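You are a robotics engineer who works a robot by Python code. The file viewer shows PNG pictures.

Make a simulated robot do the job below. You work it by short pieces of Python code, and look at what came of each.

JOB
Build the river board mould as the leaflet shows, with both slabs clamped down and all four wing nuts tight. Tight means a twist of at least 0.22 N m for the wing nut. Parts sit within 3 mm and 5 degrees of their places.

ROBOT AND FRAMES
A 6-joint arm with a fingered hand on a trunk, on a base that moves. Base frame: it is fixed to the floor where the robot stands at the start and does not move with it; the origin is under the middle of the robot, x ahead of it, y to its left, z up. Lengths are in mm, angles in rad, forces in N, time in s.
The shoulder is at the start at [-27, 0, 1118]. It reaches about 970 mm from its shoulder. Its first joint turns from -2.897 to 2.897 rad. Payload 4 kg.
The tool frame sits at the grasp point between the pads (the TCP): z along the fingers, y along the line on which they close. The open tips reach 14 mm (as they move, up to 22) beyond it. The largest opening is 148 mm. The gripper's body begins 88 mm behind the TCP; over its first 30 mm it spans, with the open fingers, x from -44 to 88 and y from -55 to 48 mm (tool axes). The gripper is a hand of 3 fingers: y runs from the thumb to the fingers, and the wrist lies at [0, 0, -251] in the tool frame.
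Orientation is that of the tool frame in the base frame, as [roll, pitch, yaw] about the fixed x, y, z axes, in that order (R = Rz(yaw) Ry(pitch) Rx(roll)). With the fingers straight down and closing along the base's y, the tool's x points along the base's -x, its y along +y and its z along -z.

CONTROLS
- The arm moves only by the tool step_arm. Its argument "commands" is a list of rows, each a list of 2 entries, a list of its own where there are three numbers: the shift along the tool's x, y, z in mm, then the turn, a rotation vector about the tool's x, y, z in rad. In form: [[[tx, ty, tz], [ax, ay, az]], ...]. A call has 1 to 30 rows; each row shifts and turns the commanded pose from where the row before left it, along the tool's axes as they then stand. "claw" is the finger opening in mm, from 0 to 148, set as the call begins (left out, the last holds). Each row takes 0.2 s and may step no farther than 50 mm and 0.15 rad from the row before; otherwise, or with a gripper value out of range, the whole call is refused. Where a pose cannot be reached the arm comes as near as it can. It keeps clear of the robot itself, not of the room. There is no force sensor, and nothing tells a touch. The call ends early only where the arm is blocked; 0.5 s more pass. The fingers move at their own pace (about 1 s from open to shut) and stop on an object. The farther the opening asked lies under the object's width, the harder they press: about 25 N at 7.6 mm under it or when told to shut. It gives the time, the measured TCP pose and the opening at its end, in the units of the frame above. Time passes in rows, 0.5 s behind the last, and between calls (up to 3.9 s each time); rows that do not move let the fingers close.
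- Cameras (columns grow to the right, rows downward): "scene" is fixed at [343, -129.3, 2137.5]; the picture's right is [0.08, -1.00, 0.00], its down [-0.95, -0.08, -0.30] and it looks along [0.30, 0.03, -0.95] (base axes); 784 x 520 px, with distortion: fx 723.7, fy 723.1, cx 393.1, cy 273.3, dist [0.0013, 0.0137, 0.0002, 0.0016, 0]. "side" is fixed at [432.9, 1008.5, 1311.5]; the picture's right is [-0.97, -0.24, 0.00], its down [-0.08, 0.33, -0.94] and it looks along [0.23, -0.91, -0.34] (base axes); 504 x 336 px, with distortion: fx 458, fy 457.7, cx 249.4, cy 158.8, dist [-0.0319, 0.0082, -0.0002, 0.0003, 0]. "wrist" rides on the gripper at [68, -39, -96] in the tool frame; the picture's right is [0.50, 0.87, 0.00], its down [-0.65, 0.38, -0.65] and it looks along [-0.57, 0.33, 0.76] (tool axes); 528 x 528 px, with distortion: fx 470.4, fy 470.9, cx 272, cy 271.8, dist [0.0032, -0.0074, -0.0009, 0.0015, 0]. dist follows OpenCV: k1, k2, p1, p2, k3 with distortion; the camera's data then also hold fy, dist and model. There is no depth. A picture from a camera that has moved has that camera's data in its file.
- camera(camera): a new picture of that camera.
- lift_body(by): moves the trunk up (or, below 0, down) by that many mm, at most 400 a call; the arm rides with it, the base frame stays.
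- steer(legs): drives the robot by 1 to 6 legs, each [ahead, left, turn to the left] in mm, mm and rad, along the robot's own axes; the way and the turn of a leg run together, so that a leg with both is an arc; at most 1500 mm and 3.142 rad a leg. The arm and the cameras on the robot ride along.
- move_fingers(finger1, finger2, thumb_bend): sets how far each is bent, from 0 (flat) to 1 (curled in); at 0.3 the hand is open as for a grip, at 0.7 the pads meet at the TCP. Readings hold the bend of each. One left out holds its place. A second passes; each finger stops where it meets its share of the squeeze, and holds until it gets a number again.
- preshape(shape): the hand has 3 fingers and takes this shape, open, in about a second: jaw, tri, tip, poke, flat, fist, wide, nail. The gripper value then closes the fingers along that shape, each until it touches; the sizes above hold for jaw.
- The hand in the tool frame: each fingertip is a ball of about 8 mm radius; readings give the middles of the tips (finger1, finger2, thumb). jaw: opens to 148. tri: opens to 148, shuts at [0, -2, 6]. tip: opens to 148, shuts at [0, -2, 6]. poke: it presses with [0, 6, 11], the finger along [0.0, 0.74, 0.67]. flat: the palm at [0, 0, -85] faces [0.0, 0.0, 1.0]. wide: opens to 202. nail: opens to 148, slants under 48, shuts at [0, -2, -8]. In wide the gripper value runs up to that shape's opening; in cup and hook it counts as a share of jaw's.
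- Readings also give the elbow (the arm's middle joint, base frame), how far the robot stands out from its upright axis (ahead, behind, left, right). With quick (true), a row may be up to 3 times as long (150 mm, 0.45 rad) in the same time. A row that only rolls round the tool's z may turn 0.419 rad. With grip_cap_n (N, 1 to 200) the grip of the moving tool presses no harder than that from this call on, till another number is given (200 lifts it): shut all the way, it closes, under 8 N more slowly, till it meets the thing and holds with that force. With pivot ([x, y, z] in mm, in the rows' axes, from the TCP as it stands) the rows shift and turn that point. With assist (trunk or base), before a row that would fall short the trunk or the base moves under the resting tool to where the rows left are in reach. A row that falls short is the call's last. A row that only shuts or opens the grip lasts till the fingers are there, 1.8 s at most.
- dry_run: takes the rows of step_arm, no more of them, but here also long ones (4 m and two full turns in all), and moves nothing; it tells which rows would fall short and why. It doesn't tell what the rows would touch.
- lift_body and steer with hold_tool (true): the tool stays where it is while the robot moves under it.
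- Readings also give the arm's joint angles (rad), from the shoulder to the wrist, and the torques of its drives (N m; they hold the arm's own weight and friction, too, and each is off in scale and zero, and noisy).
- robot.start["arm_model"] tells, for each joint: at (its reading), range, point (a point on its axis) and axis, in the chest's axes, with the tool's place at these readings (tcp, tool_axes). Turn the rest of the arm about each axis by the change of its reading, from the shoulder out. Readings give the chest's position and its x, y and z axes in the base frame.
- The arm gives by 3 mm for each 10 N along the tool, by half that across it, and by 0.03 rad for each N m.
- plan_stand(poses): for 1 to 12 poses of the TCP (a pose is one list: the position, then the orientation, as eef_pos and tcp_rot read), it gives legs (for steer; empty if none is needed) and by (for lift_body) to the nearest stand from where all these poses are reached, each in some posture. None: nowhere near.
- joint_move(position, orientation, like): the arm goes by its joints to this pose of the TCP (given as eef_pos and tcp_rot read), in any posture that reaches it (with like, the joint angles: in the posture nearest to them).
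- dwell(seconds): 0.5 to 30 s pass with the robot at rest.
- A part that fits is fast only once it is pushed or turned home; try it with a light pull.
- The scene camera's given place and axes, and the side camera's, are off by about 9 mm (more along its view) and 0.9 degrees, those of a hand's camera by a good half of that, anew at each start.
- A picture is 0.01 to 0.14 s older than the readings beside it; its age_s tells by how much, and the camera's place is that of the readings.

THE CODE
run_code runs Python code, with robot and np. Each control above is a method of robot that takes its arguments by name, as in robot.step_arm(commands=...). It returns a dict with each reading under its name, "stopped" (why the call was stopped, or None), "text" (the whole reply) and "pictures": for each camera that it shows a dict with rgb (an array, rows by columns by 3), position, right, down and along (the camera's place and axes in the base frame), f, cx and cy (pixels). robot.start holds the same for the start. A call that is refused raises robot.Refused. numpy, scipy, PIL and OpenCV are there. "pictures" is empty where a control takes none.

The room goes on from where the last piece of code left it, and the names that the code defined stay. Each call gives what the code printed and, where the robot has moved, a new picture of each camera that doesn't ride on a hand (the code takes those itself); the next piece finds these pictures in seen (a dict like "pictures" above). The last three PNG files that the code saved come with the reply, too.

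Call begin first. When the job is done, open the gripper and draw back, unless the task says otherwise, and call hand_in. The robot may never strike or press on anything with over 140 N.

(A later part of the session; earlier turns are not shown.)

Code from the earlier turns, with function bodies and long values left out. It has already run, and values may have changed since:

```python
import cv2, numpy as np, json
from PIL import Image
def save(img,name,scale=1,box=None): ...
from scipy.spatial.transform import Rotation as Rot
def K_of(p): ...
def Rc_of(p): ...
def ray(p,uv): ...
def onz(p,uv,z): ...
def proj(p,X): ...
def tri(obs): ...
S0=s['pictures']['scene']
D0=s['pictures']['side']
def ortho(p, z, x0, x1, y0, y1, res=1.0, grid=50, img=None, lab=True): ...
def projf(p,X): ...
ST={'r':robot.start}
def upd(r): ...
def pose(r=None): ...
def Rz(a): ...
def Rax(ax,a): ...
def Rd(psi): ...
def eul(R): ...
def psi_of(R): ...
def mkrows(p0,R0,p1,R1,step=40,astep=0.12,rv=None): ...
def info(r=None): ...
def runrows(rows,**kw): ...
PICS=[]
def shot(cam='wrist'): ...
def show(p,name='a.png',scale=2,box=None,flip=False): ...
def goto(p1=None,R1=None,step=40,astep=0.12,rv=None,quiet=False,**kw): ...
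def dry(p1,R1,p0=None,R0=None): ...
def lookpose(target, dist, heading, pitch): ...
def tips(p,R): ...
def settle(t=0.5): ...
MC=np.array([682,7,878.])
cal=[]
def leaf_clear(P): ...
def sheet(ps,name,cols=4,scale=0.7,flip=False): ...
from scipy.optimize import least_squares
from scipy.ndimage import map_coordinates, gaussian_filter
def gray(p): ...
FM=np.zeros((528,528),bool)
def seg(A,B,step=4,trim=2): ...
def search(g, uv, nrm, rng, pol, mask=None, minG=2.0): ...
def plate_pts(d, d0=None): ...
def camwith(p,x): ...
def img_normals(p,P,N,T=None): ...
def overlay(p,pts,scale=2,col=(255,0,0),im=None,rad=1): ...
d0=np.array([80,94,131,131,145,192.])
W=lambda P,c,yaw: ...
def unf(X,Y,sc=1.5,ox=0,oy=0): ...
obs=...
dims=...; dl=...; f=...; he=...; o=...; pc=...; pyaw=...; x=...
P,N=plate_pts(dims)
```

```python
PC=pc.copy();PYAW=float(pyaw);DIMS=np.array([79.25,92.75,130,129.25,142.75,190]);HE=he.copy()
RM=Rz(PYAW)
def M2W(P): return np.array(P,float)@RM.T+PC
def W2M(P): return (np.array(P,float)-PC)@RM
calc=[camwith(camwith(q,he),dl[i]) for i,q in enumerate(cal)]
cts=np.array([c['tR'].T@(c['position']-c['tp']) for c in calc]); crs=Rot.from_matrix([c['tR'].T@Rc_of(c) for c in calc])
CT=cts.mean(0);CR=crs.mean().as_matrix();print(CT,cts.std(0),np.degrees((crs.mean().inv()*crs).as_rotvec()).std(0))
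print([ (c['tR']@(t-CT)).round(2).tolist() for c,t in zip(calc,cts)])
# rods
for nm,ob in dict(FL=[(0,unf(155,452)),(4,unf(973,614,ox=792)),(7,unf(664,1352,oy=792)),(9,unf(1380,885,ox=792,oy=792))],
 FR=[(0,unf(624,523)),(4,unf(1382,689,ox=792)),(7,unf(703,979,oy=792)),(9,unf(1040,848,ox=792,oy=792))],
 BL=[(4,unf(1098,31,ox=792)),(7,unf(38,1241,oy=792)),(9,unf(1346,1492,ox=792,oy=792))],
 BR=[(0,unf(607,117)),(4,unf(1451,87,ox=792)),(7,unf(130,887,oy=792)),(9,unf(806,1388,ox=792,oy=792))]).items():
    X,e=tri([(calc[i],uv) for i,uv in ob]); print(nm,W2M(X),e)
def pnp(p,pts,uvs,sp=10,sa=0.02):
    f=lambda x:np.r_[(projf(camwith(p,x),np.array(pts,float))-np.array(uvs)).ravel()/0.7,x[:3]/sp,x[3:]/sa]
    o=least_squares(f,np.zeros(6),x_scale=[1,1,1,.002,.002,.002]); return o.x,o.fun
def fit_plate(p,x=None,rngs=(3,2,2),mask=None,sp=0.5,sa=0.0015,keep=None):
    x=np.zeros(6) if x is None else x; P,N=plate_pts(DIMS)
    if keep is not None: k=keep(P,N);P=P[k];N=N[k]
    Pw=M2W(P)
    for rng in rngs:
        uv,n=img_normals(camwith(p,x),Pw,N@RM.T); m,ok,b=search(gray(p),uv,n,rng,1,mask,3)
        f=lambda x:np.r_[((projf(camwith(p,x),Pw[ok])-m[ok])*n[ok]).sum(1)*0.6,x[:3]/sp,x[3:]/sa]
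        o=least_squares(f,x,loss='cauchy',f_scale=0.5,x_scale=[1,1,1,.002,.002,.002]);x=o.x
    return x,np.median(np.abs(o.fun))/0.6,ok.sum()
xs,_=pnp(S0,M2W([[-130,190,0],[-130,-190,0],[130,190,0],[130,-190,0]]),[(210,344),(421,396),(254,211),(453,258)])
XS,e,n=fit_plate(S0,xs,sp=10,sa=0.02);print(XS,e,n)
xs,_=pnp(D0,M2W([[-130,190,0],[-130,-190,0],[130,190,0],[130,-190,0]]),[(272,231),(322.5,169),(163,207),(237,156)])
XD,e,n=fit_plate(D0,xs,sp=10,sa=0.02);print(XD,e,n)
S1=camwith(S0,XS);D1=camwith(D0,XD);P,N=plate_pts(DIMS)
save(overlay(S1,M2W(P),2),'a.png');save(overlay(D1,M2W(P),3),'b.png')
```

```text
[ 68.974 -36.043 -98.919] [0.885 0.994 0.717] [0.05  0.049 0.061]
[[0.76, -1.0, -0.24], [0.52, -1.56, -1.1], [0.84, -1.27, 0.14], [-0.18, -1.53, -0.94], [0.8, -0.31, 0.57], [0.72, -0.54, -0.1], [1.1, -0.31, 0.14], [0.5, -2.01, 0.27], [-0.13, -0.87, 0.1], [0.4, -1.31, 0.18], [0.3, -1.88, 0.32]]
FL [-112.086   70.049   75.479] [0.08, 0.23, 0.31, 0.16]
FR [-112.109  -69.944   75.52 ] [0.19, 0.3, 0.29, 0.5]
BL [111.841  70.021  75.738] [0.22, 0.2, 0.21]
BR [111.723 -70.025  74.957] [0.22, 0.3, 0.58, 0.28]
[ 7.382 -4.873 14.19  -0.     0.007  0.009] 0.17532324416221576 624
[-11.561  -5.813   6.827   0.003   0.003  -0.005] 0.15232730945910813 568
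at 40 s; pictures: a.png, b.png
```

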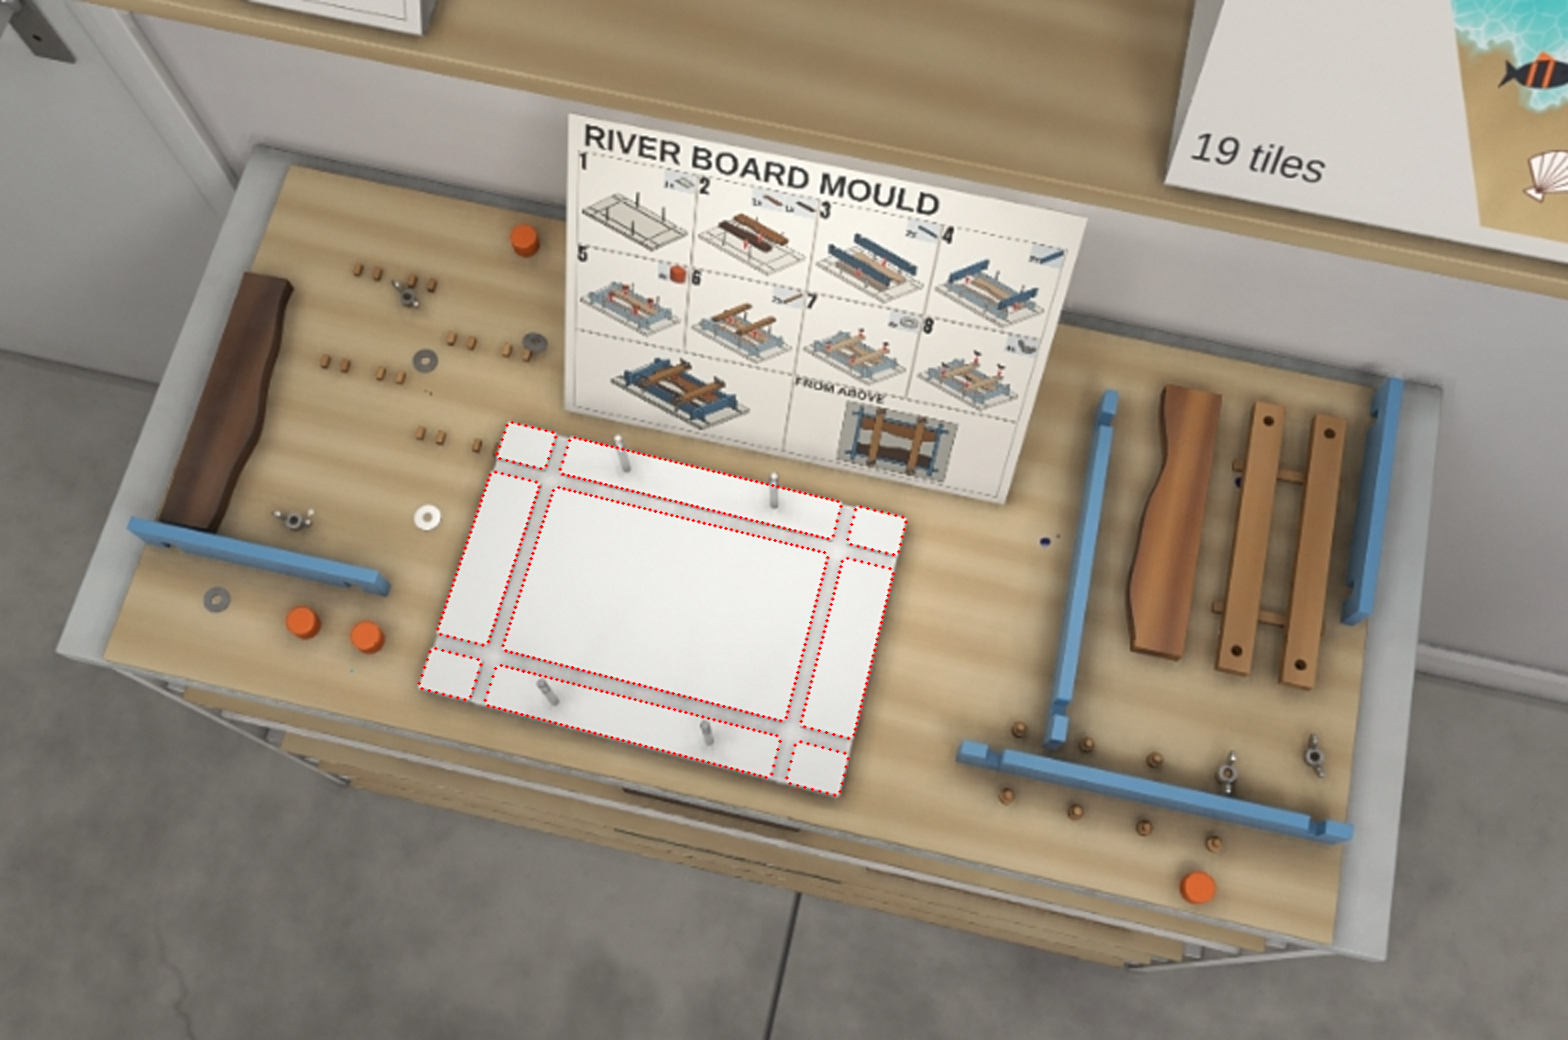

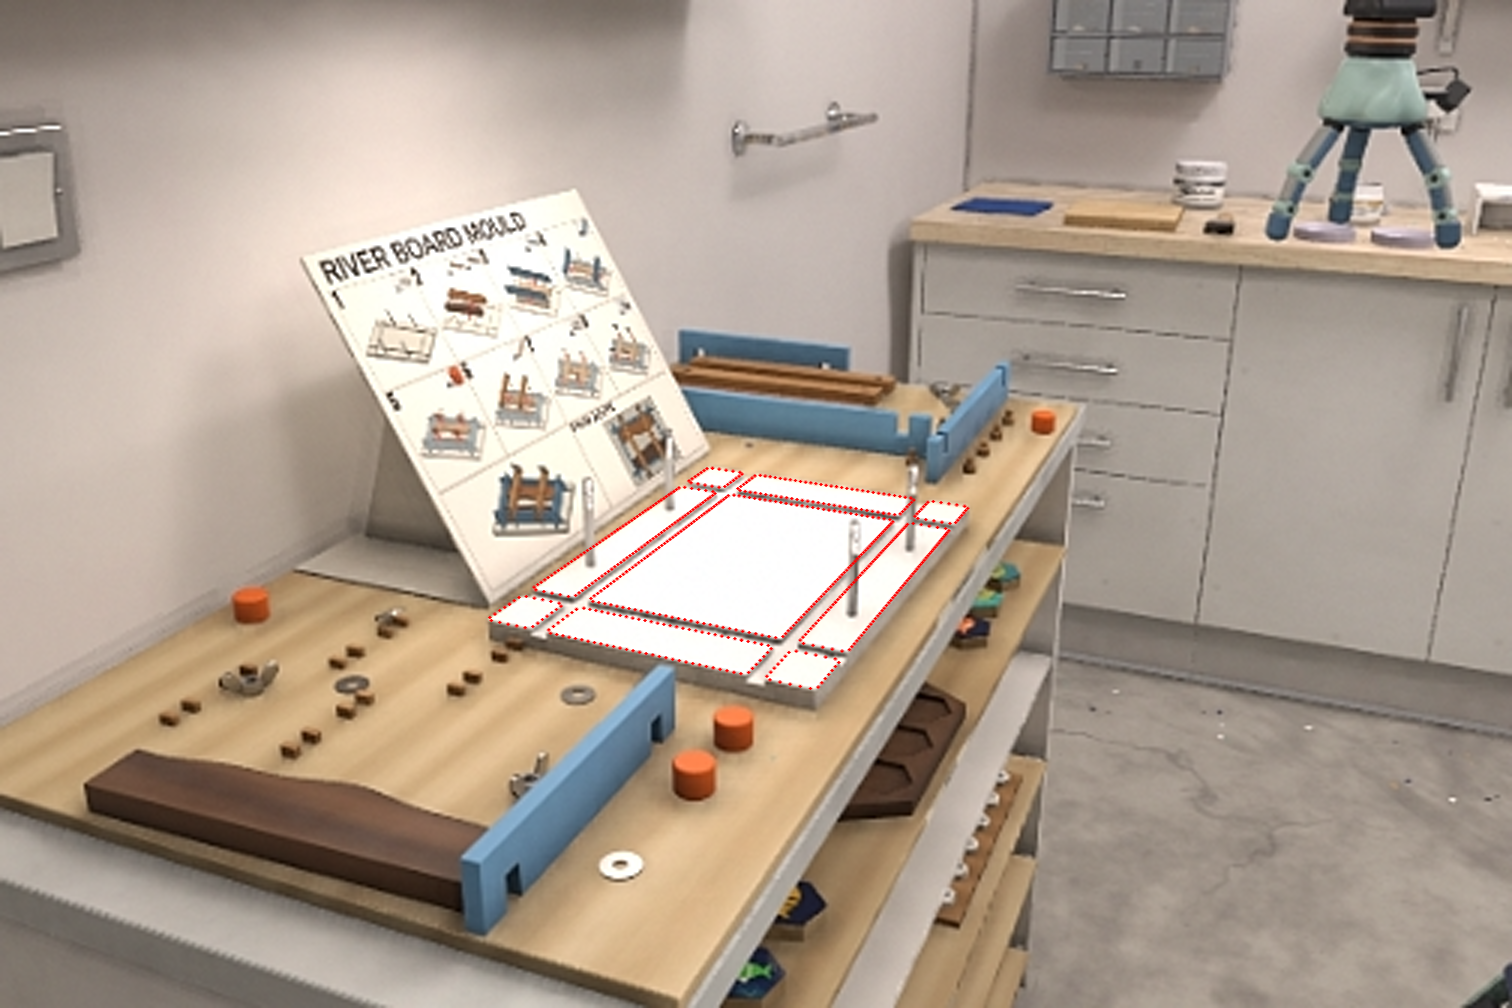

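```python
A=np.vstack([np.c_[np.eye(3),c['tR']] for c in calc]);b=np.concatenate([c['position']-c['tp'] for c in calc])
sol=np.linalg.lstsq(np.vstack([A,np.c_[np.eye(3)/3,np.zeros((3,3))]]),np.r_[b,0,0,0],rcond=None)[0];BIAS=sol[:3];CT=sol[3:];print(BIAS,CT,(A@sol-b).reshape(-1,3).std(0))
def fix(p):
    if p.get('cam')=='scene': return camwith(p,XS)
    if p.get('cam')=='side': return camwith(p,XD)
    a=camwith(p,HE); pos2=p['tp']+BIAS+p['tR']@CT; R2=p['tR']@CR
    R=Rot.from_matrix([Rc_of(a),R2]).mean().as_matrix()
    a['position']=0.4*a['position']+0.6*pos2; a['right'],a['down'],a['along']=R.T; return a
def tool_of(c):
    R=Rc_of(c)@CR.T; return c['position']-R@CT,R
print(np.array([fix(q)['position']-c['position'] for q,c in zip(cal,calc)]).std(0))
goto([680,-20,1060],Rd(-180)); goto([660,-20,1060],Rd(-100))
Z=[[0,0,0],[0,0,0]]
def claw(w,n=1,**kw): return upd(robot.step_arm(commands=[Z]*n,claw=w,**kw))
hs=[]
for w in (120,100,80,60,40,30,20,12,6,0):
    r=claw(w); print(w,r['width'],r['bend'],r['fingertips'])
    if w in(80,40,12): hs.append(shot()); hs.append(shot('side'))
for shp in('tri','tip','nail'):
    r=upd(robot.preshape(shape=shp))
    for w in (100,60,48,40,30,20,10,0):
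        r=claw(w); print(shp,w,r['width'],r['bend'],r['fingertips'])
        if w in(30,) : hs.append(shot()); hs.append(shot('side'))
sheet(hs[0::2],'a.png',3,1,True)
sheet([h['rgb'][0:130,220:350] for h in hs[1::2]],'b.png',3,4)
```

```text
[ 0.516 -1.152 -0.758] [ 69.268 -36.012 -99.609] [0.432 0.455 0.492]
[0.28  0.304 0.354]
120 117.3 [0.39, 0.39, 0.38] [[55.1, 31.6, 6.4], [-55.8, 33.5, 6.3], [0.5, -66.7, 5.9]]
100 98.3 [0.43, 0.43, 0.44] [[49.0, 29.2, 6.2], [-49.9, 29.0, 5.9], [0.2, -57.8, 6.2]]
80 78.4 [0.49, 0.49, 0.49] [[41.2, 23.1, 6.3], [-40.8, 23.7, 5.9], [0.2, -47.7, 6.3]]
60 60.5 [0.54, 0.54, 0.54] [[32.5, 19.0, 5.3], [-32.1, 17.8, 5.6], [0.0, -37.4, 4.5]]
40 40.6 [0.6, 0.6, 0.59] [[22.5, 13.5, 5.1], [-24.0, 14.1, 4.9], [0.2, -28.3, 6.3]]
30 28.9 [0.65, 0.64, 0.62] [[16.0, 10.1, 5.0], [-16.9, 10.7, 5.4], [-0.1, -20.8, 4.8]]
20 19.4 [0.65, 0.65, 0.65] [[15.9, 8.6, 5.8], [-15.7, 8.3, 5.5], [0.1, -17.8, 6.1]]
12 11.8 [0.7, 0.7, 0.67] [[8.3, 5.2, 4.2], [-8.1, 4.5, 3.5], [-0.8, -10.9, 5.2]]
6 5.8 [0.69, 0.69, 0.68] [[8.8, 5.6, 5.9], [-9.1, 4.8, 6.0], [-0.3, -10.8, 5.8]]
0 0.2 [0.71, 0.7, 0.7] [[4.9, 3.0, 5.7], [-4.9, 3.3, 5.8], [-0.8, -4.9, 5.8]]
tri 100 98.8 [0.43, 0.43, 0.44] [[50.7, 29.2, 5.9], [-49.8, 27.9, 6.1], [1.3, -57.8, 6.3]]
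tri 60 60.2 [0.54, 0.54, 0.54] [[32.8, 19.2, 5.7], [-31.7, 19.3, 6.8], [-0.1, -38.3, 6.5]]
tri 48 48.4 [0.58, 0.58, 0.57] [[27.3, 14.8, 6.1], [-26.7, 15.8, 5.0], [-0.1, -31.1, 6.7]]
tri 40 39.5 [0.6, 0.6, 0.59] [[22.9, 13.5, 5.5], [-22.8, 13.3, 5.9], [-0.4, -27.3, 5.3]]
tri 30 30.6 [0.62, 0.62, 0.62] [[20.0, 10.7, 4.4], [-19.3, 11.8, 5.4], [-0.6, -23.5, 6.6]]
tri 20 19.3 [0.66, 0.67, 0.65] [[14.0, 7.5, 5.1], [-13.1, 8.2, 5.1], [-0.5, -15.9, 5.3]]
tri 10 12.3 [0.7, 0.69, 0.67] [[9.3, 5.0, 3.8], [-8.6, 6.3, 4.9], [-0.1, -11.0, 3.8]]
tri 0 0.0 [0.7, 0.7, 0.7] [[7.2, 4.0, 5.6], [-5.7, 4.2, 7.0], [0.2, -6.1, 5.9]]
tip 100 98.6 [0.43, 0.44, 0.44] [[49.5, 28.5, 6.3], [-49.1, 28.0, 5.5], [-0.3, -58.8, 5.9]]
tip 60 60.1 [0.54, 0.54, 0.53] [[31.5, 18.9, 6.0], [-32.2, 19.3, 6.0], [0.0, -38.1, 4.5]]
tip 48 47.5 [0.59, 0.59, 0.57] [[24.9, 14.1, 4.9], [-26.6, 15.2, 4.8], [-0.2, -31.3, 5.1]]
tip 40 37.8 [0.6, 0.6, 0.6] [[23.3, 13.1, 5.8], [-24.7, 14.4, 6.4], [0.8, -27.3, 6.3]]
tip 30 28.0 [0.69, 0.68, 0.63] [[10.7, 6.5, 1.8], [-12.0, 6.3, 2.1], [-0.1, -17.4, 3.3]]
tip 20 19.0 [0.69, 0.69, 0.65] [[10.4, 6.1, 4.4], [-11.6, 5.7, 4.8], [-0.5, -15.2, 3.1]]
tip 10 10.8 [0.71, 0.71, 0.67] [[7.7, 3.5, 3.1], [-6.2, 2.7, 3.0], [-0.4, -8.9, 3.0]]
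tip 0 0.0 [0.7, 0.7, 0.7] [[5.9, 3.0, 6.4], [-5.5, 3.7, 5.9], [-0.2, -7.7, 4.6]]
nail 100 100.3 [0.43, 0.43, 0.44] [[49.8, 29.1, 5.7], [-49.9, 28.7, 6.9], [0.1, -59.4, 5.8]]
nail 60 58.7 [0.56, 0.55, 0.46] [[32.5, 17.6, -1.4], [-32.9, 18.3, -0.6], [-0.1, -38.8, -0.4]]
nail 48 48.7 [0.61, 0.61, 0.49] [[27.0, 15.5, -8.6], [-27.2, 16.0, -7.5], [0.2, -32.1, -7.5]]
nail 40 38.2 [0.66, 0.66, 0.53] [[22.0, 11.4, -8.9], [-21.7, 12.9, -9.0], [0.0, -27.1, -9.0]]
nail 30 28.0 [0.7, 0.7, 0.55] [[17.1, 9.8, -10.4], [-15.3, 8.8, -9.3], [-0.4, -21.6, -8.5]]
nail 20 18.5 [0.71, 0.7, 0.58] [[15.4, 7.6, -8.2], [-14.5, 9.8, -7.7], [0.0, -17.8, -7.6]]
nail 10 8.9 [0.73, 0.73, 0.61] [[11.9, 5.9, -8.2], [-11.2, 6.0, -8.6], [0.1, -11.4, -8.0]]
nail 0 0.0 [0.75, 0.75, 0.84] [[5.8, 4.2, -8.7], [-4.6, 3.4, -8.1], [-0.1, -6.0, -9.2]]
at 88 s; pictures: scene, side, a.png, b.png
```

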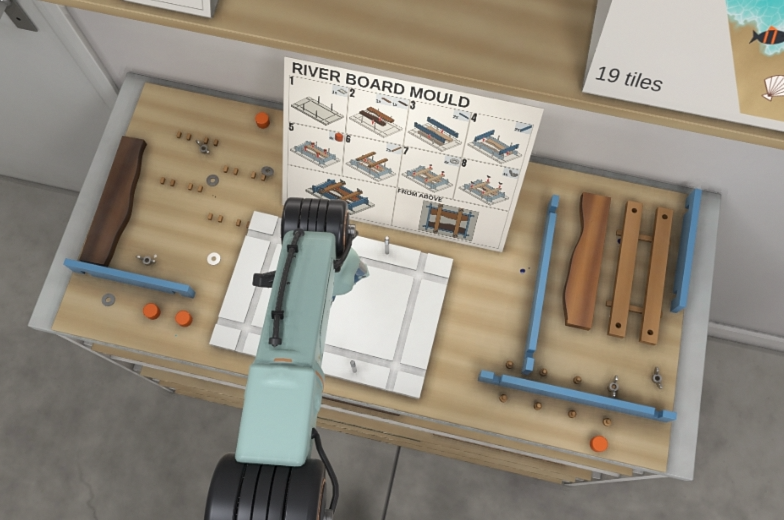

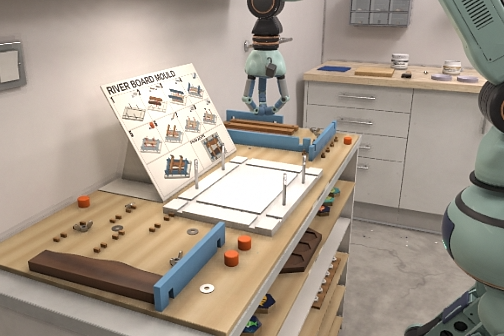

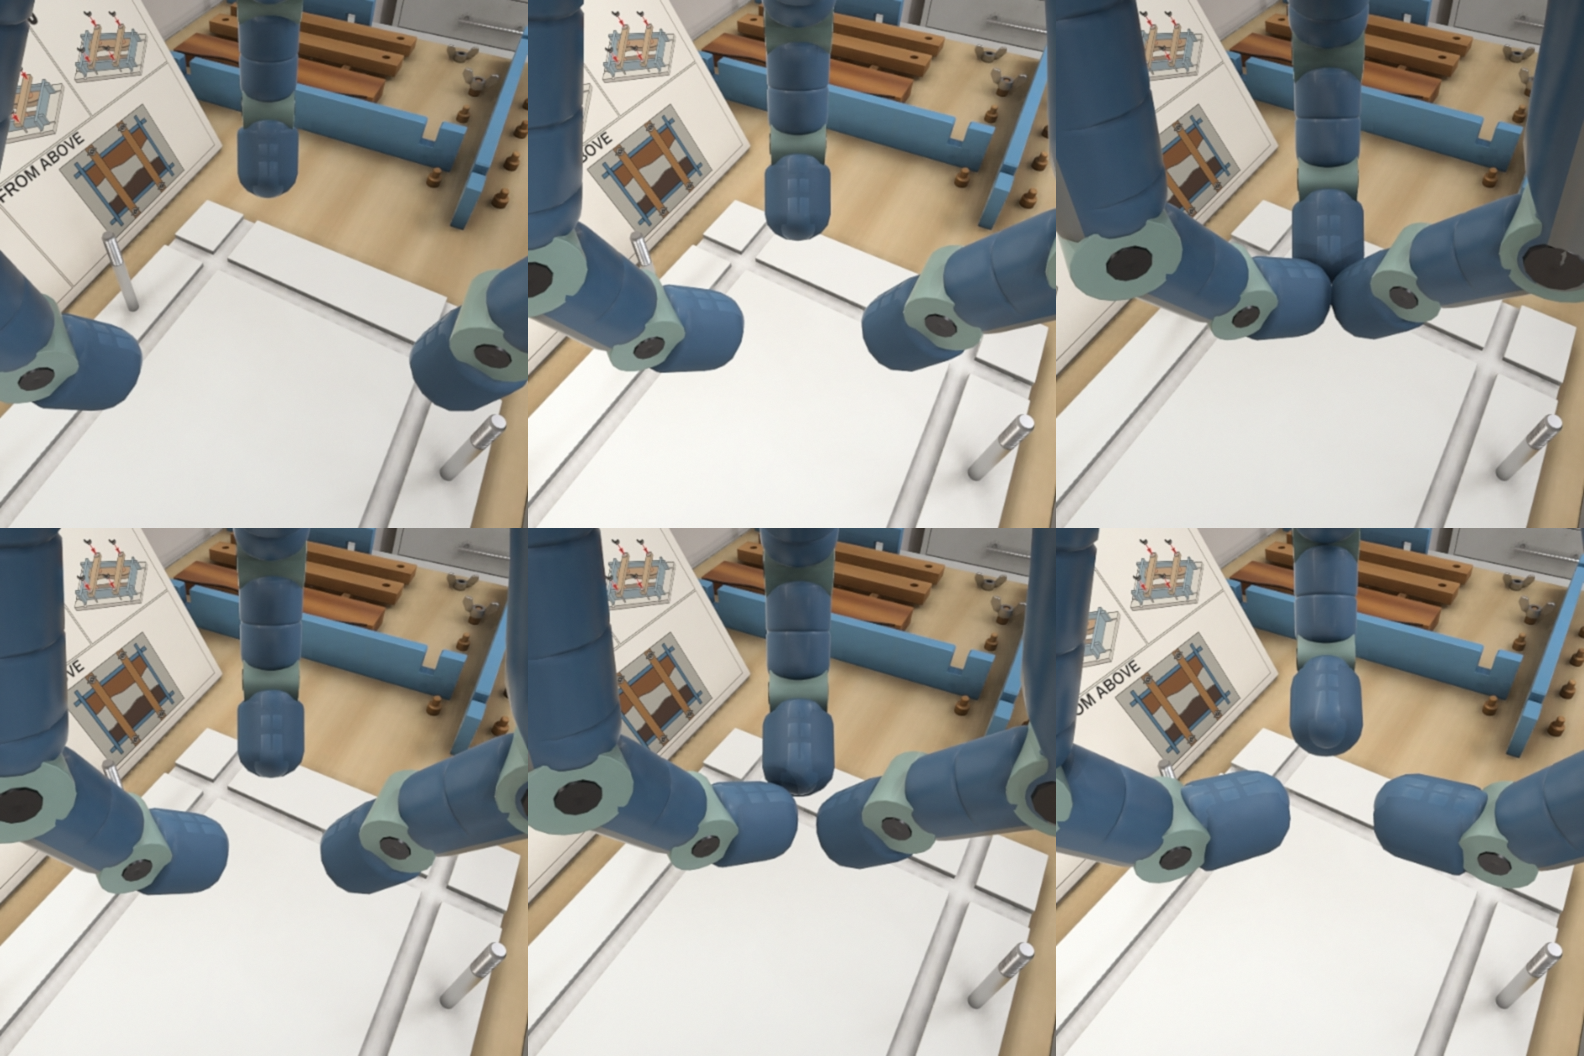

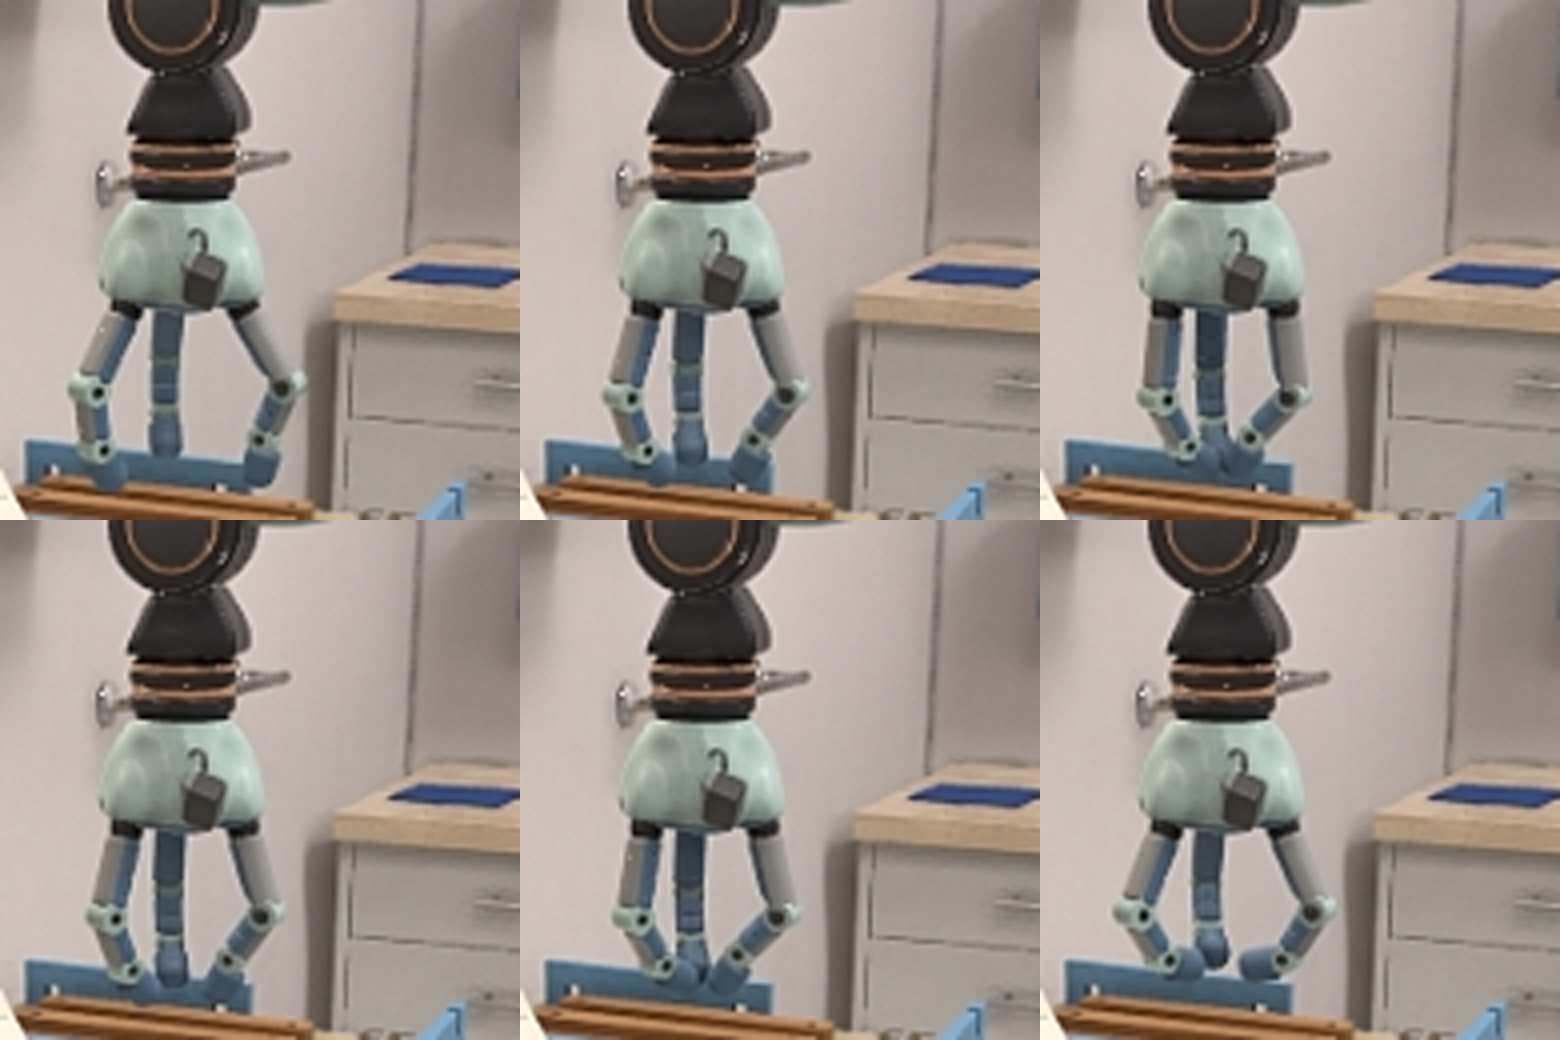

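```python
upd(robot.preshape(shape='jaw')); claw(148)
goto([640,-40,1060],Rd(-40))
BH=-0.1386 # bench heading
UB=np.array([np.cos(BH),np.sin(BH)]);VB=np.array([-np.sin(BH),np.cos(BH)])
def stand(lat,fwd=166,**kw):
    x,y,h=ST['r']['robot x, y, heading']; tgt=UB*fwd+VB*lat; d=tgt-np.array([x,y])
    a=d@[np.cos(h),np.sin(h)]; l=d@[-np.sin(h),np.cos(h)]
    dh=BH-h
    r=upd(robot.steer(legs=[[float(a),float(l),float(dh) if abs(dh)>0.01 else 0.]],**kw)); x,y,h=r['robot x, y, heading']
    print('stand: fwd %.0f lat %.0f head %.3f'%(UB@[x,y],VB@[x,y],h)); return r
stand(-380); info()
R_=[]
for tg,d,h,pi in [([800,-500,870],400,-8,75),([800,-500,870],380,-8,49),([790,-520,870],380,-90,60),([800,-500,870],380,60,60),([560,-470,870],330,-90,75),([560,-470,870],330,-150,60)]:
    pp,RR=lookpose(tg,d,h,pi); pts=np.vstack([tips(pp,RR),pp+RR@np.array([100,-60,-100])])
    print(pp,leaf_clear(pts).min().round(0),pts[:,2].min().round(0))
    t=dry(pp,RR)
    if not t.startswith('every'): print(h,pi,t.split('\n')[0]); continue
    goto(pp,RR); settle(); R_.append(fix(shot()))
sheet(R_,'a.png',3,1,True)
```

```text
stand: fwd 158 lat -380 head -0.146
t 94.9 p [ 585.5 -416.3 1058.6] psi -40.0 z [-0.003  0.    -1.   ] w 147.0 q [-0.105, 0.278, 0.0, 1.658, -0.016, 1.068, -0.906] base [103.7, -397.8, -0.146] trunk [-268.0, 49.0]
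[ 725.279 -496.402 1133.305] 93.0 1092.0
-8 75 would fall short: row 2 (row 2: joint 5 at its end (1 is at the shoulder); short by 56.0 mm and 0.14 rad; no clear posture reaches the last pose from here; it does with the base 200.0 mm ahead and 0.0 to the left; with assist the robot looks for a place from which the rows are in reach)
[ 631.376 -483.034 1058.834] 147.0 1052.0
[ 783.333 -389.799 1087.677] 61.0 1066.0
-90 60 would fall short: row 4 (row 4: the arm is stretched; short by 19.0 mm and 0.157 rad; no clear posture reaches the last pose from here; it does with the base 100.0 mm ahead and 0.0 to the left; it does with the tool turned by [0.14, -0.489, -0.087] rad about the base axes; with assist the robot looks for a place from which the rows are in reach)
[ 740.673 -616.091 1087.677] 83.0 1066.0
60 60 would fall short: row 4 (row 4: the arm is stretched; short by 24.0 mm and 0.157 rad; no clear posture reaches the last pose from here; it does with the base 100.0 mm ahead and 0.0 to the left; it does with the tool turned by [-0.454, -0.262, 0.087] rad about the base axes; with assist the robot looks for a place from which the rows are in reach)
[ 553.757 -413.244 1065.592] 249.0 1025.0
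[ 648.196 -411.871 1044.238] 142.0 1023.0
at 103 s; pictures: scene, side, a.png
```

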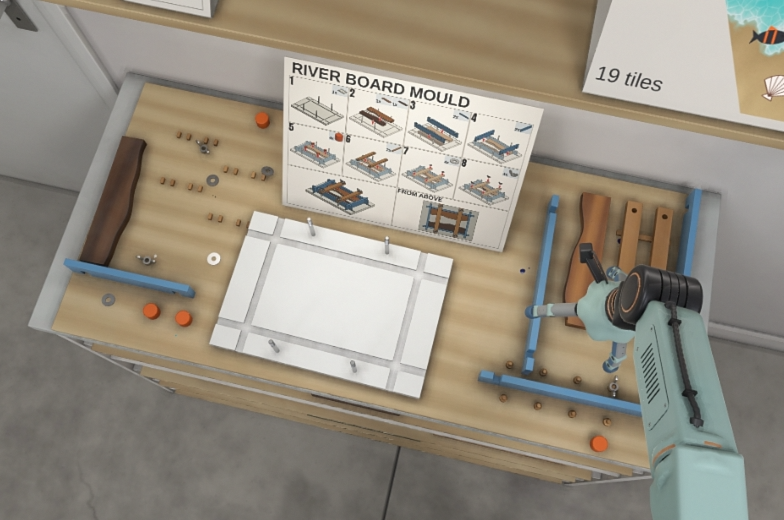

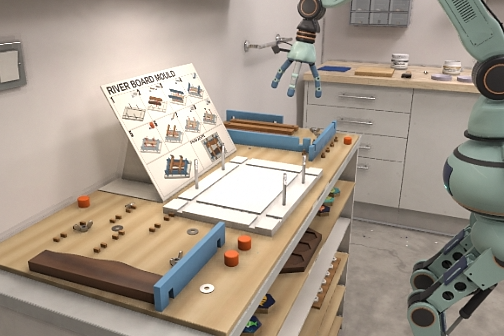

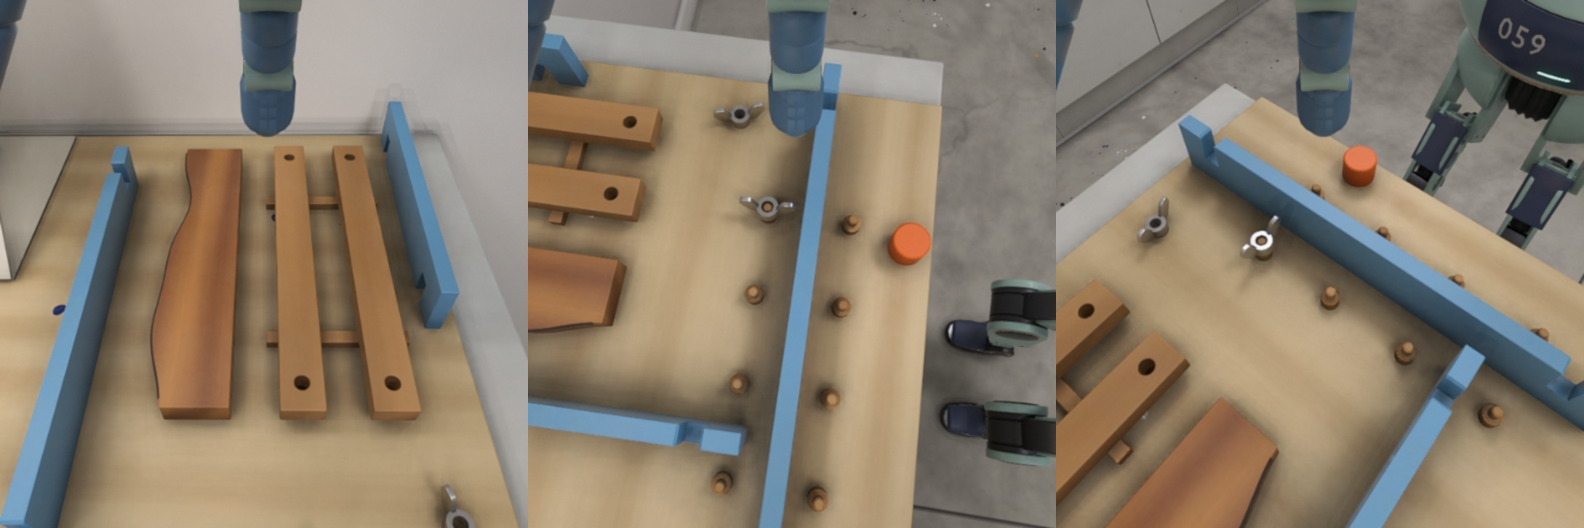

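```python
def B2(P): P=np.array(P); return np.array([UB@P[:2],VB@P[:2],P[2]])
q=R_[1]
for uv in [(945,333),(940,415)]: print('toe',B2(onz(q,unf(*uv,1,528),30)))
for uv in [(940,110),(918,400)]: print('edge',B2(onz(q,unf(*uv,1,528),863)))
print('knee',B2(tri([(R_[1],unf(992,315,1,528)),(R_[2],unf(1445,110,1,1056))])[0]))
sd=fix(shot('side'));sc=fix(shot('scene'))
for uv in [(409,272),(410,302),(452,175),(447,205)]:
    o,d=ray(sd,uv)
    print(uv,[B2(o+d*(l-VB@o[:2])/(VB@d[:2])).round(0) for l in(-320,-380,-440)])
print(ST['r']['stands out'],ST['r']['chest position'])
print(robot.plan_stand(poses=[[810,-470,880]+eul(Rd(-8)),[810,-470,960]+eul(Rd(-8))])['text'])
print(robot.plan_stand(poses=[[1035,175,880]+eul(Rd(-90))])['text'])
save(sd['rgb'],'a.png',3)
```

```text
toe [ 245.292 -470.635   30.   ]
toe [ 247.556 -279.795   30.   ]
edge [ 516.563 -523.209  863.   ]
edge [ 519.91  -305.747  863.   ]
knee [ 501.163 -361.525  929.036]
(409, 272) [array([ 288., -320.,  480.]), array([ 287., -380.,  444.]), array([ 286., -440.,  407.])]
(410, 302) [array([ 271., -320.,  368.]), array([ 270., -380.,  327.]), array([ 268., -440.,  285.])]
(452, 175) [array([ 209., -320.,  830.]), array([ 204., -380.,  809.]), array([ 200., -440.,  788.])]
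(447, 205) [array([ 209., -320.,  733.]), array([ 205., -380.,  708.]), array([ 200., -440.,  683.])]
[627.0, 283.0, 351.0, 260.0] [48.7, -389.3, 1121.4]
legs: [[600.0, -525.0, 0.0]]
by: 0.0
legs: None
by: None
at 103 s; pictures: scene, side, a.png
```

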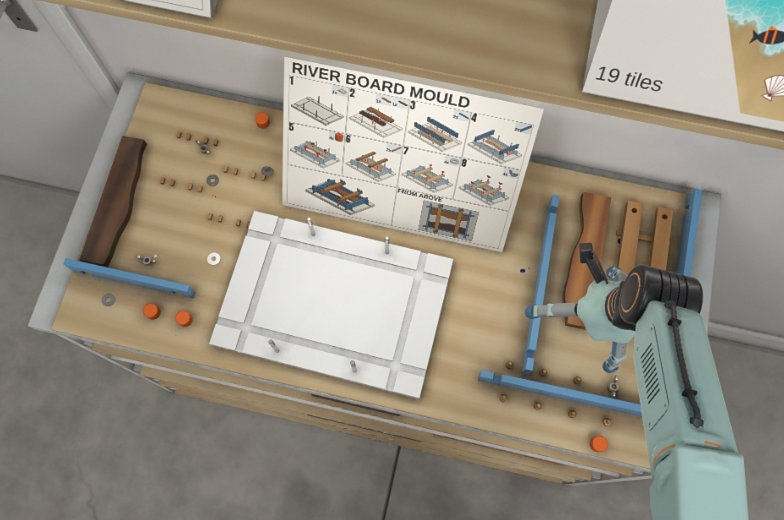

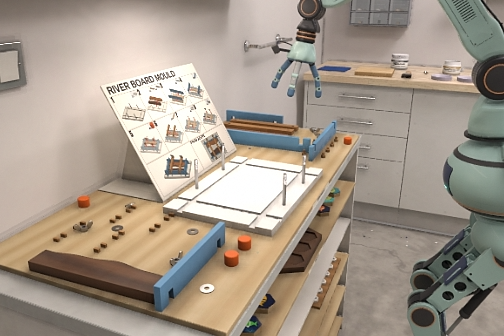

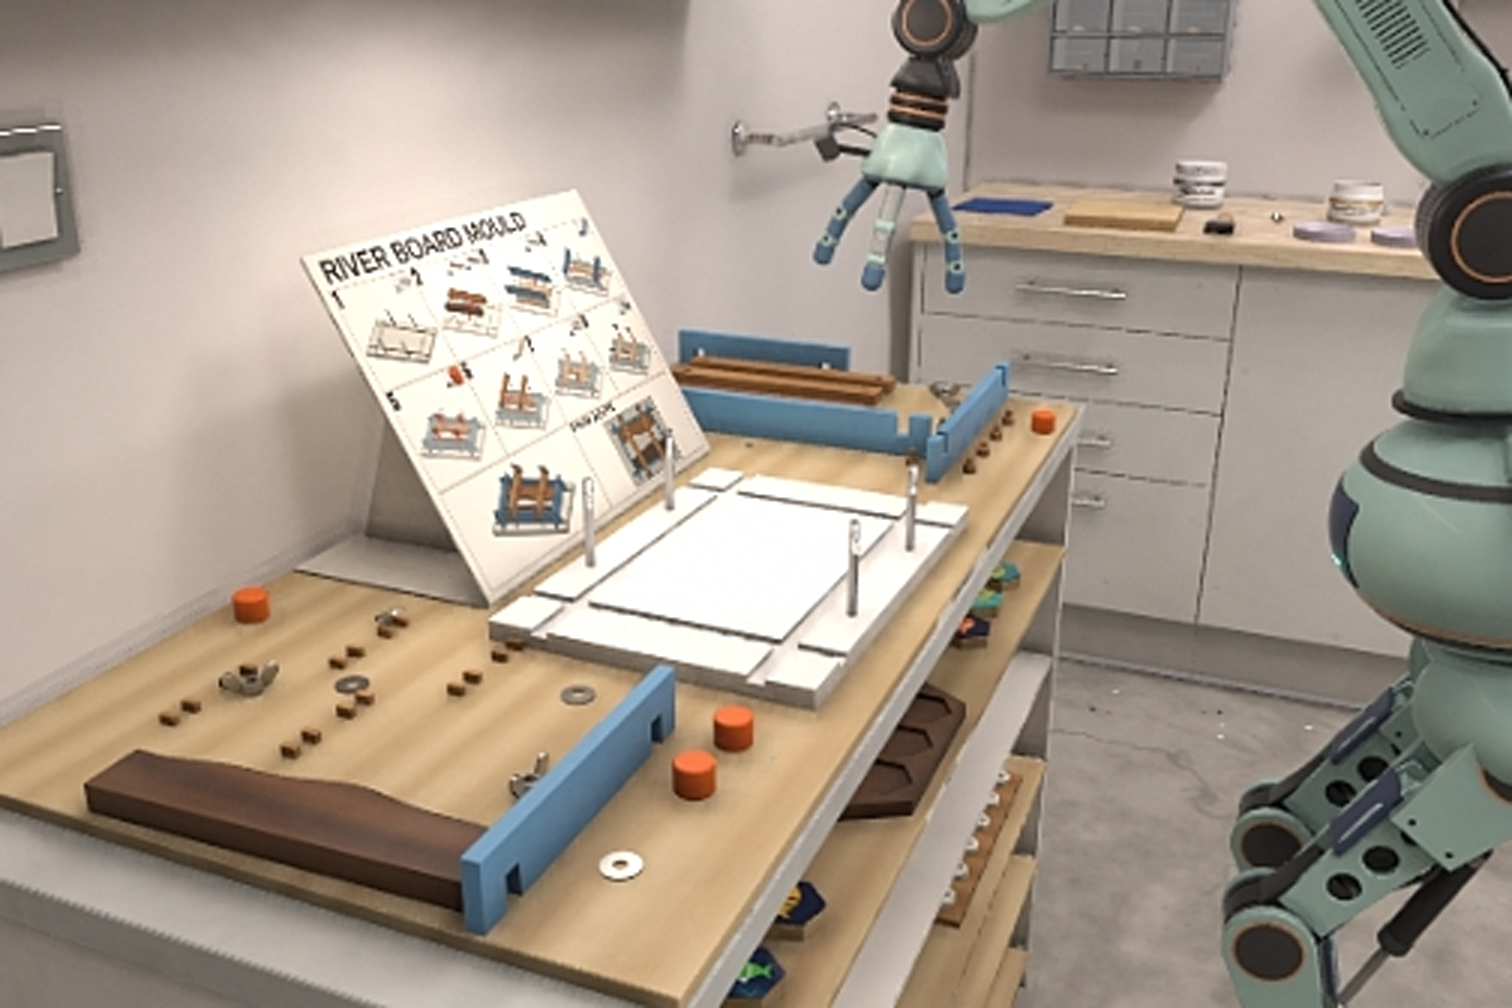

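```python
goto([600,-450,1070],Rd(-100))
t0=ST['r']['time_s']; stand(-400,270); print(ST['r']['time_s']-t0); info()
def view(lst,out,minz=985):
    for tg,d,h,pi in lst:
        pp,RR=lookpose(tg,d,h,pi); pts=np.vstack([tips(pp,RR),pp+RR@np.array([100,-60,-100])])
        lc=leaf_clear(pts); inl=(pts@np.r_[VB,0]>-260)&(pts@np.r_[VB,0]<300)
        if (inl.any() and lc[inl].min()<45) or pts[:,2].min()<minz: print('skip',tg,h,pi,lc.min(),pts[:,2].min()); continue
        t=dry(pp,RR)
        if not t.startswith('every'): print(h,pi,t.split('\n')[0]); continue
        goto(pp,RR); settle(); out.append(fix(shot()))
R2=[]
view([([790,-520,870],360,-90,60),([800,-500,870],380,-8,70),([800,-480,870],360,60,60),([790,-450,870],330,-8,55)],R2)
sheet(R2,'a.png',2,1.5,True)
```

```text
STOPPED: stopped in leg 1: the robot was blocked; the commanded pose is now the measured one
stand: fwd 241 lat -393 head -0.146
6.6000000000000085
t 111.9 p [ 681.4 -476.4 1069.9] psi -100.2 z [ 0.005  0.001 -1.   ] w 147.0 q [-0.038, 0.305, 0.0, 1.581, -0.007, 1.11, 0.079] base [184.8, -422.3, -0.146] trunk [-268.0, 49.0]
STOPPED: stopped in row 12: the arm was blocked; the commanded pose is now the measured one
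OFF by [ 11.572  15.118 -11.279] [ -1.136  -0.106 -13.168] | ['stopped in row 12: the arm was blocked; the commanded pose is now the measured one']
at 123 s; pictures: scene, side, a.png
```

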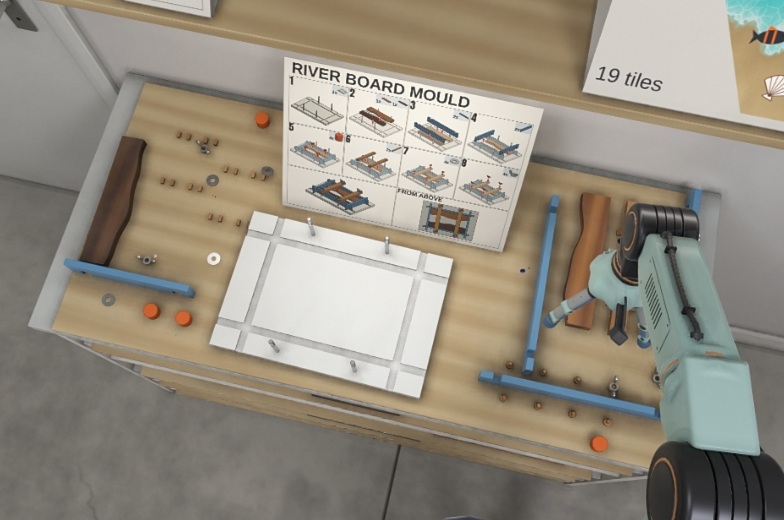

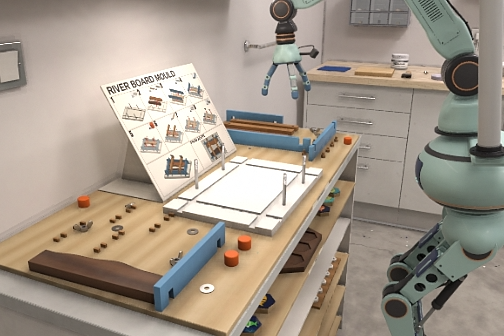

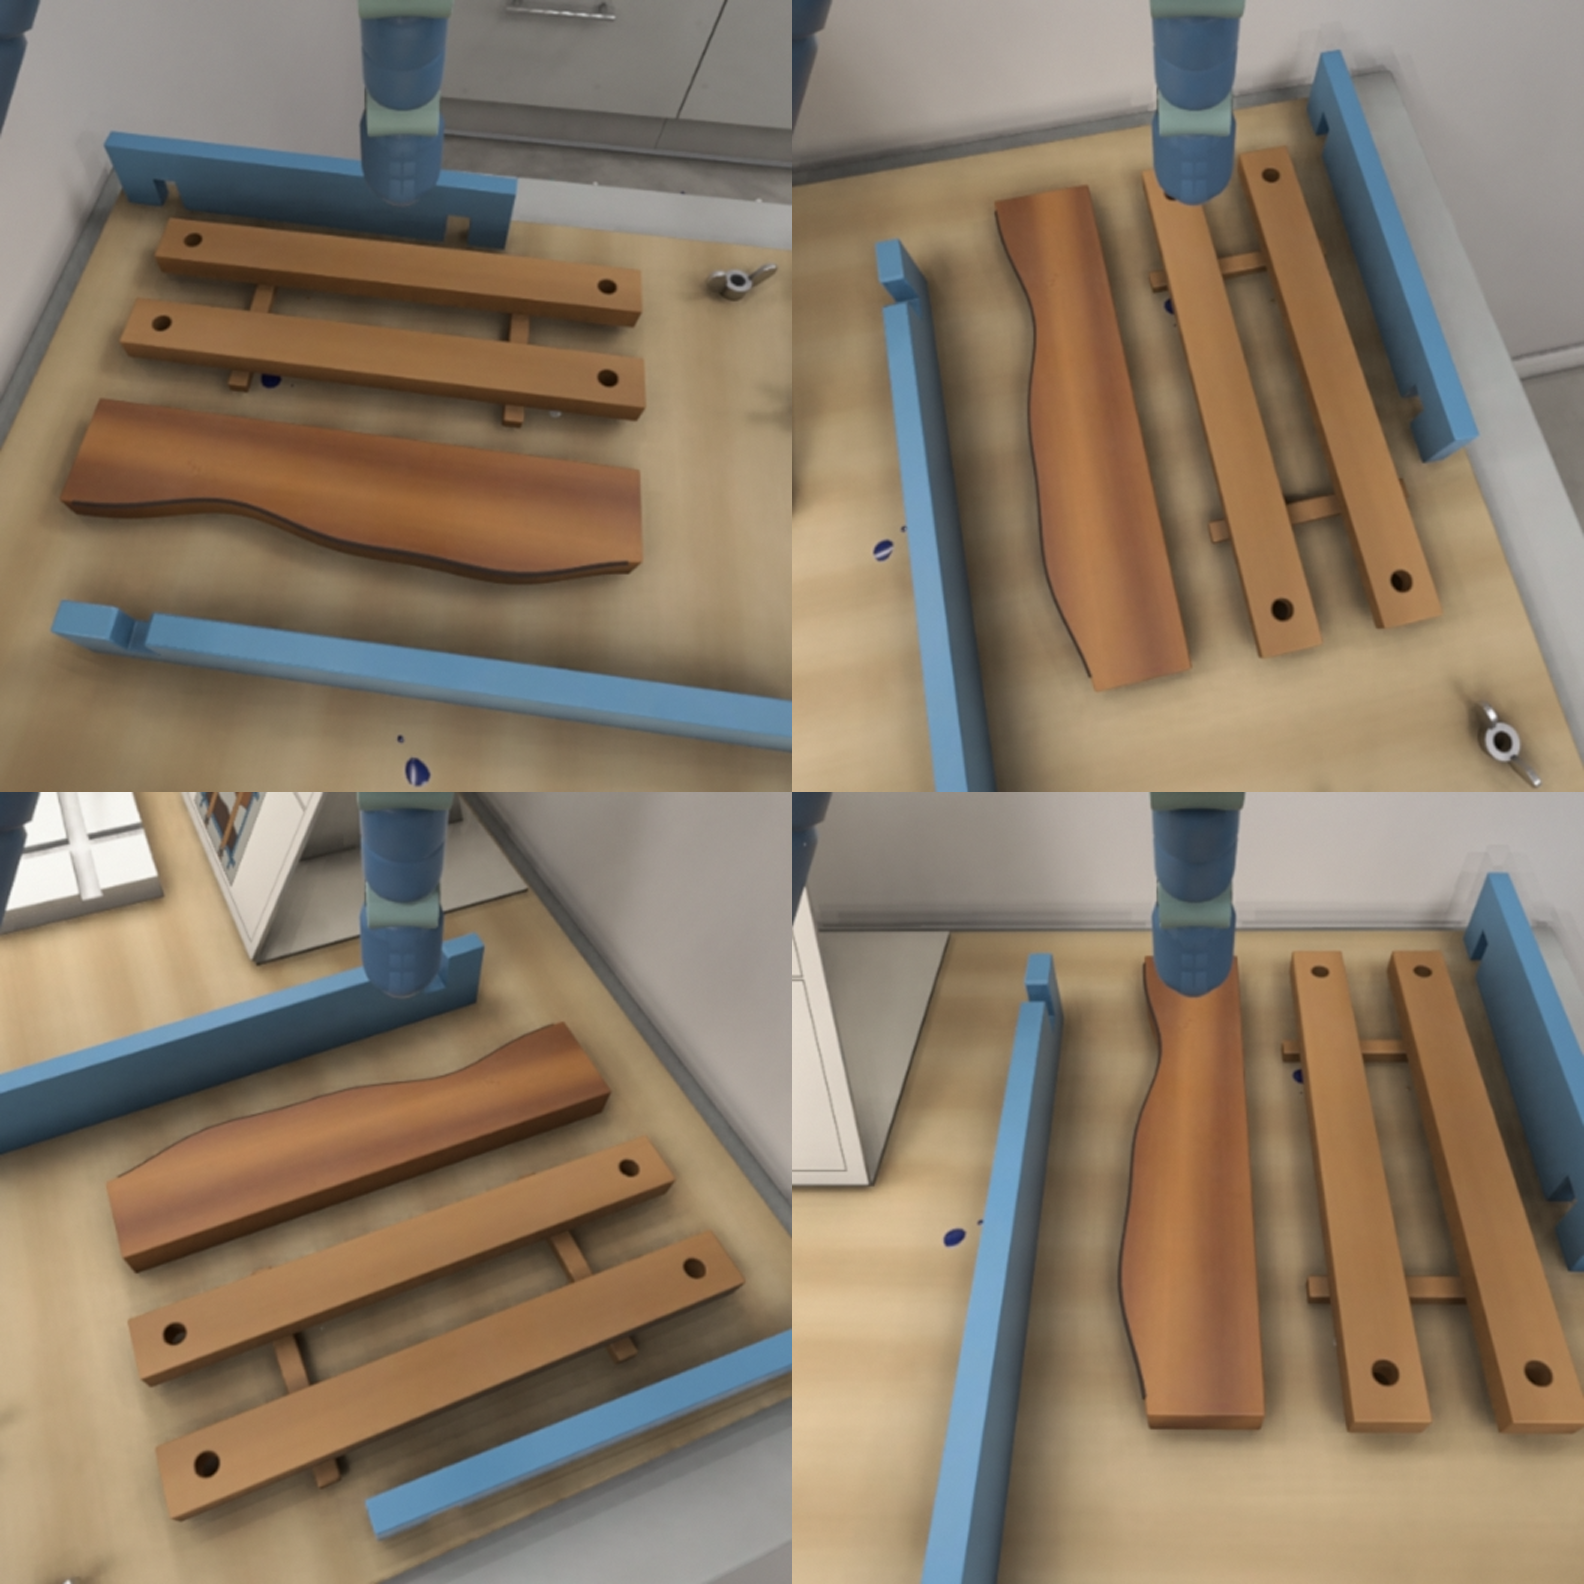

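```python
stand(-395,220)
sc=fix(shot('scene'))
a=cv2.GaussianBlur(S0['rgb'].astype(np.float32),(0,0),1);b=cv2.GaussianBlur(sc['rgb'].astype(np.float32),(0,0),1)
b*=np.median(a,axis=(0,1))/np.median(b,axis=(0,1))
save(np.clip(np.abs(a-b)*5,0,255).astype(np.uint8),'a.png',1.5)
w0=camwith(PICS[0],HE)
X,e=tri([(S1,(583,91)),(w0,(207.5,422))]);print('board corner',B2(X),e)
for nm,uv in dict(top=(700,208),railbot=(700,278),brk=(632,318),brkback=(636,366),brk2=(18,342),brk2b=(150,374)).items():
    o,d=ray(w0,unf(*uv,2)); print(nm,[B2(o+d*(l-UB@o[:2])/(UB@d[:2])).round(0) for l in(825,850,1060)])
for uv in [(400,56),(700,117)]:
    print([B2(onz(S1,uv,z)).round(0) for z in(1360,1380,1400)])
q=R2[1];print('blocked pose',B2(q['tp']),B2(q['tp']-251*q['tR'][:,2]))
for q in R2:print(B2(q['tp']-251*q['tR'][:,2]))
```

```text
stand: fwd 216 lat -393 head -0.140
board corner [ 850.339 -204.727 1404.47 ] [0.02, 0.02]
top [array([ 825., -239., 1396.]), array([ 850., -240., 1404.]), array([1060., -251., 1471.])]
railbot [array([ 825., -239., 1357.]), array([ 850., -240., 1363.]), array([1060., -251., 1415.])]
brk [array([ 825., -200., 1335.]), array([ 850., -200., 1341.]), array([1060., -197., 1384.])]
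brkback [array([ 825., -203., 1308.]), array([ 850., -202., 1312.]), array([1060., -200., 1345.])]
brk2 [array([ 825.,  180., 1333.]), array([ 850.,  199., 1338.]), array([1060.,  351., 1380.])]
brk2b [array([ 825.,   92., 1311.]), array([ 850.,  106., 1315.]), array([1060.,  224., 1348.])]
[array([ 881.,   14., 1360.]), array([ 868.,   11., 1380.]), array([ 854.,    9., 1400.])]
[array([ 874., -353., 1360.]), array([ 861., -346., 1380.]), array([ 848., -339., 1400.])]
blocked pose [ 779.687 -373.563 1095.3  ] [ 865.91  -389.323 1330.498]
[ 834.487 -331.113 1316.118]
[ 865.91  -389.323 1330.498]
[ 836.353 -435.686 1316.275]
[ 749.082 -342.01  1284.511]
at 124 s; pictures: scene, side, a.png
```

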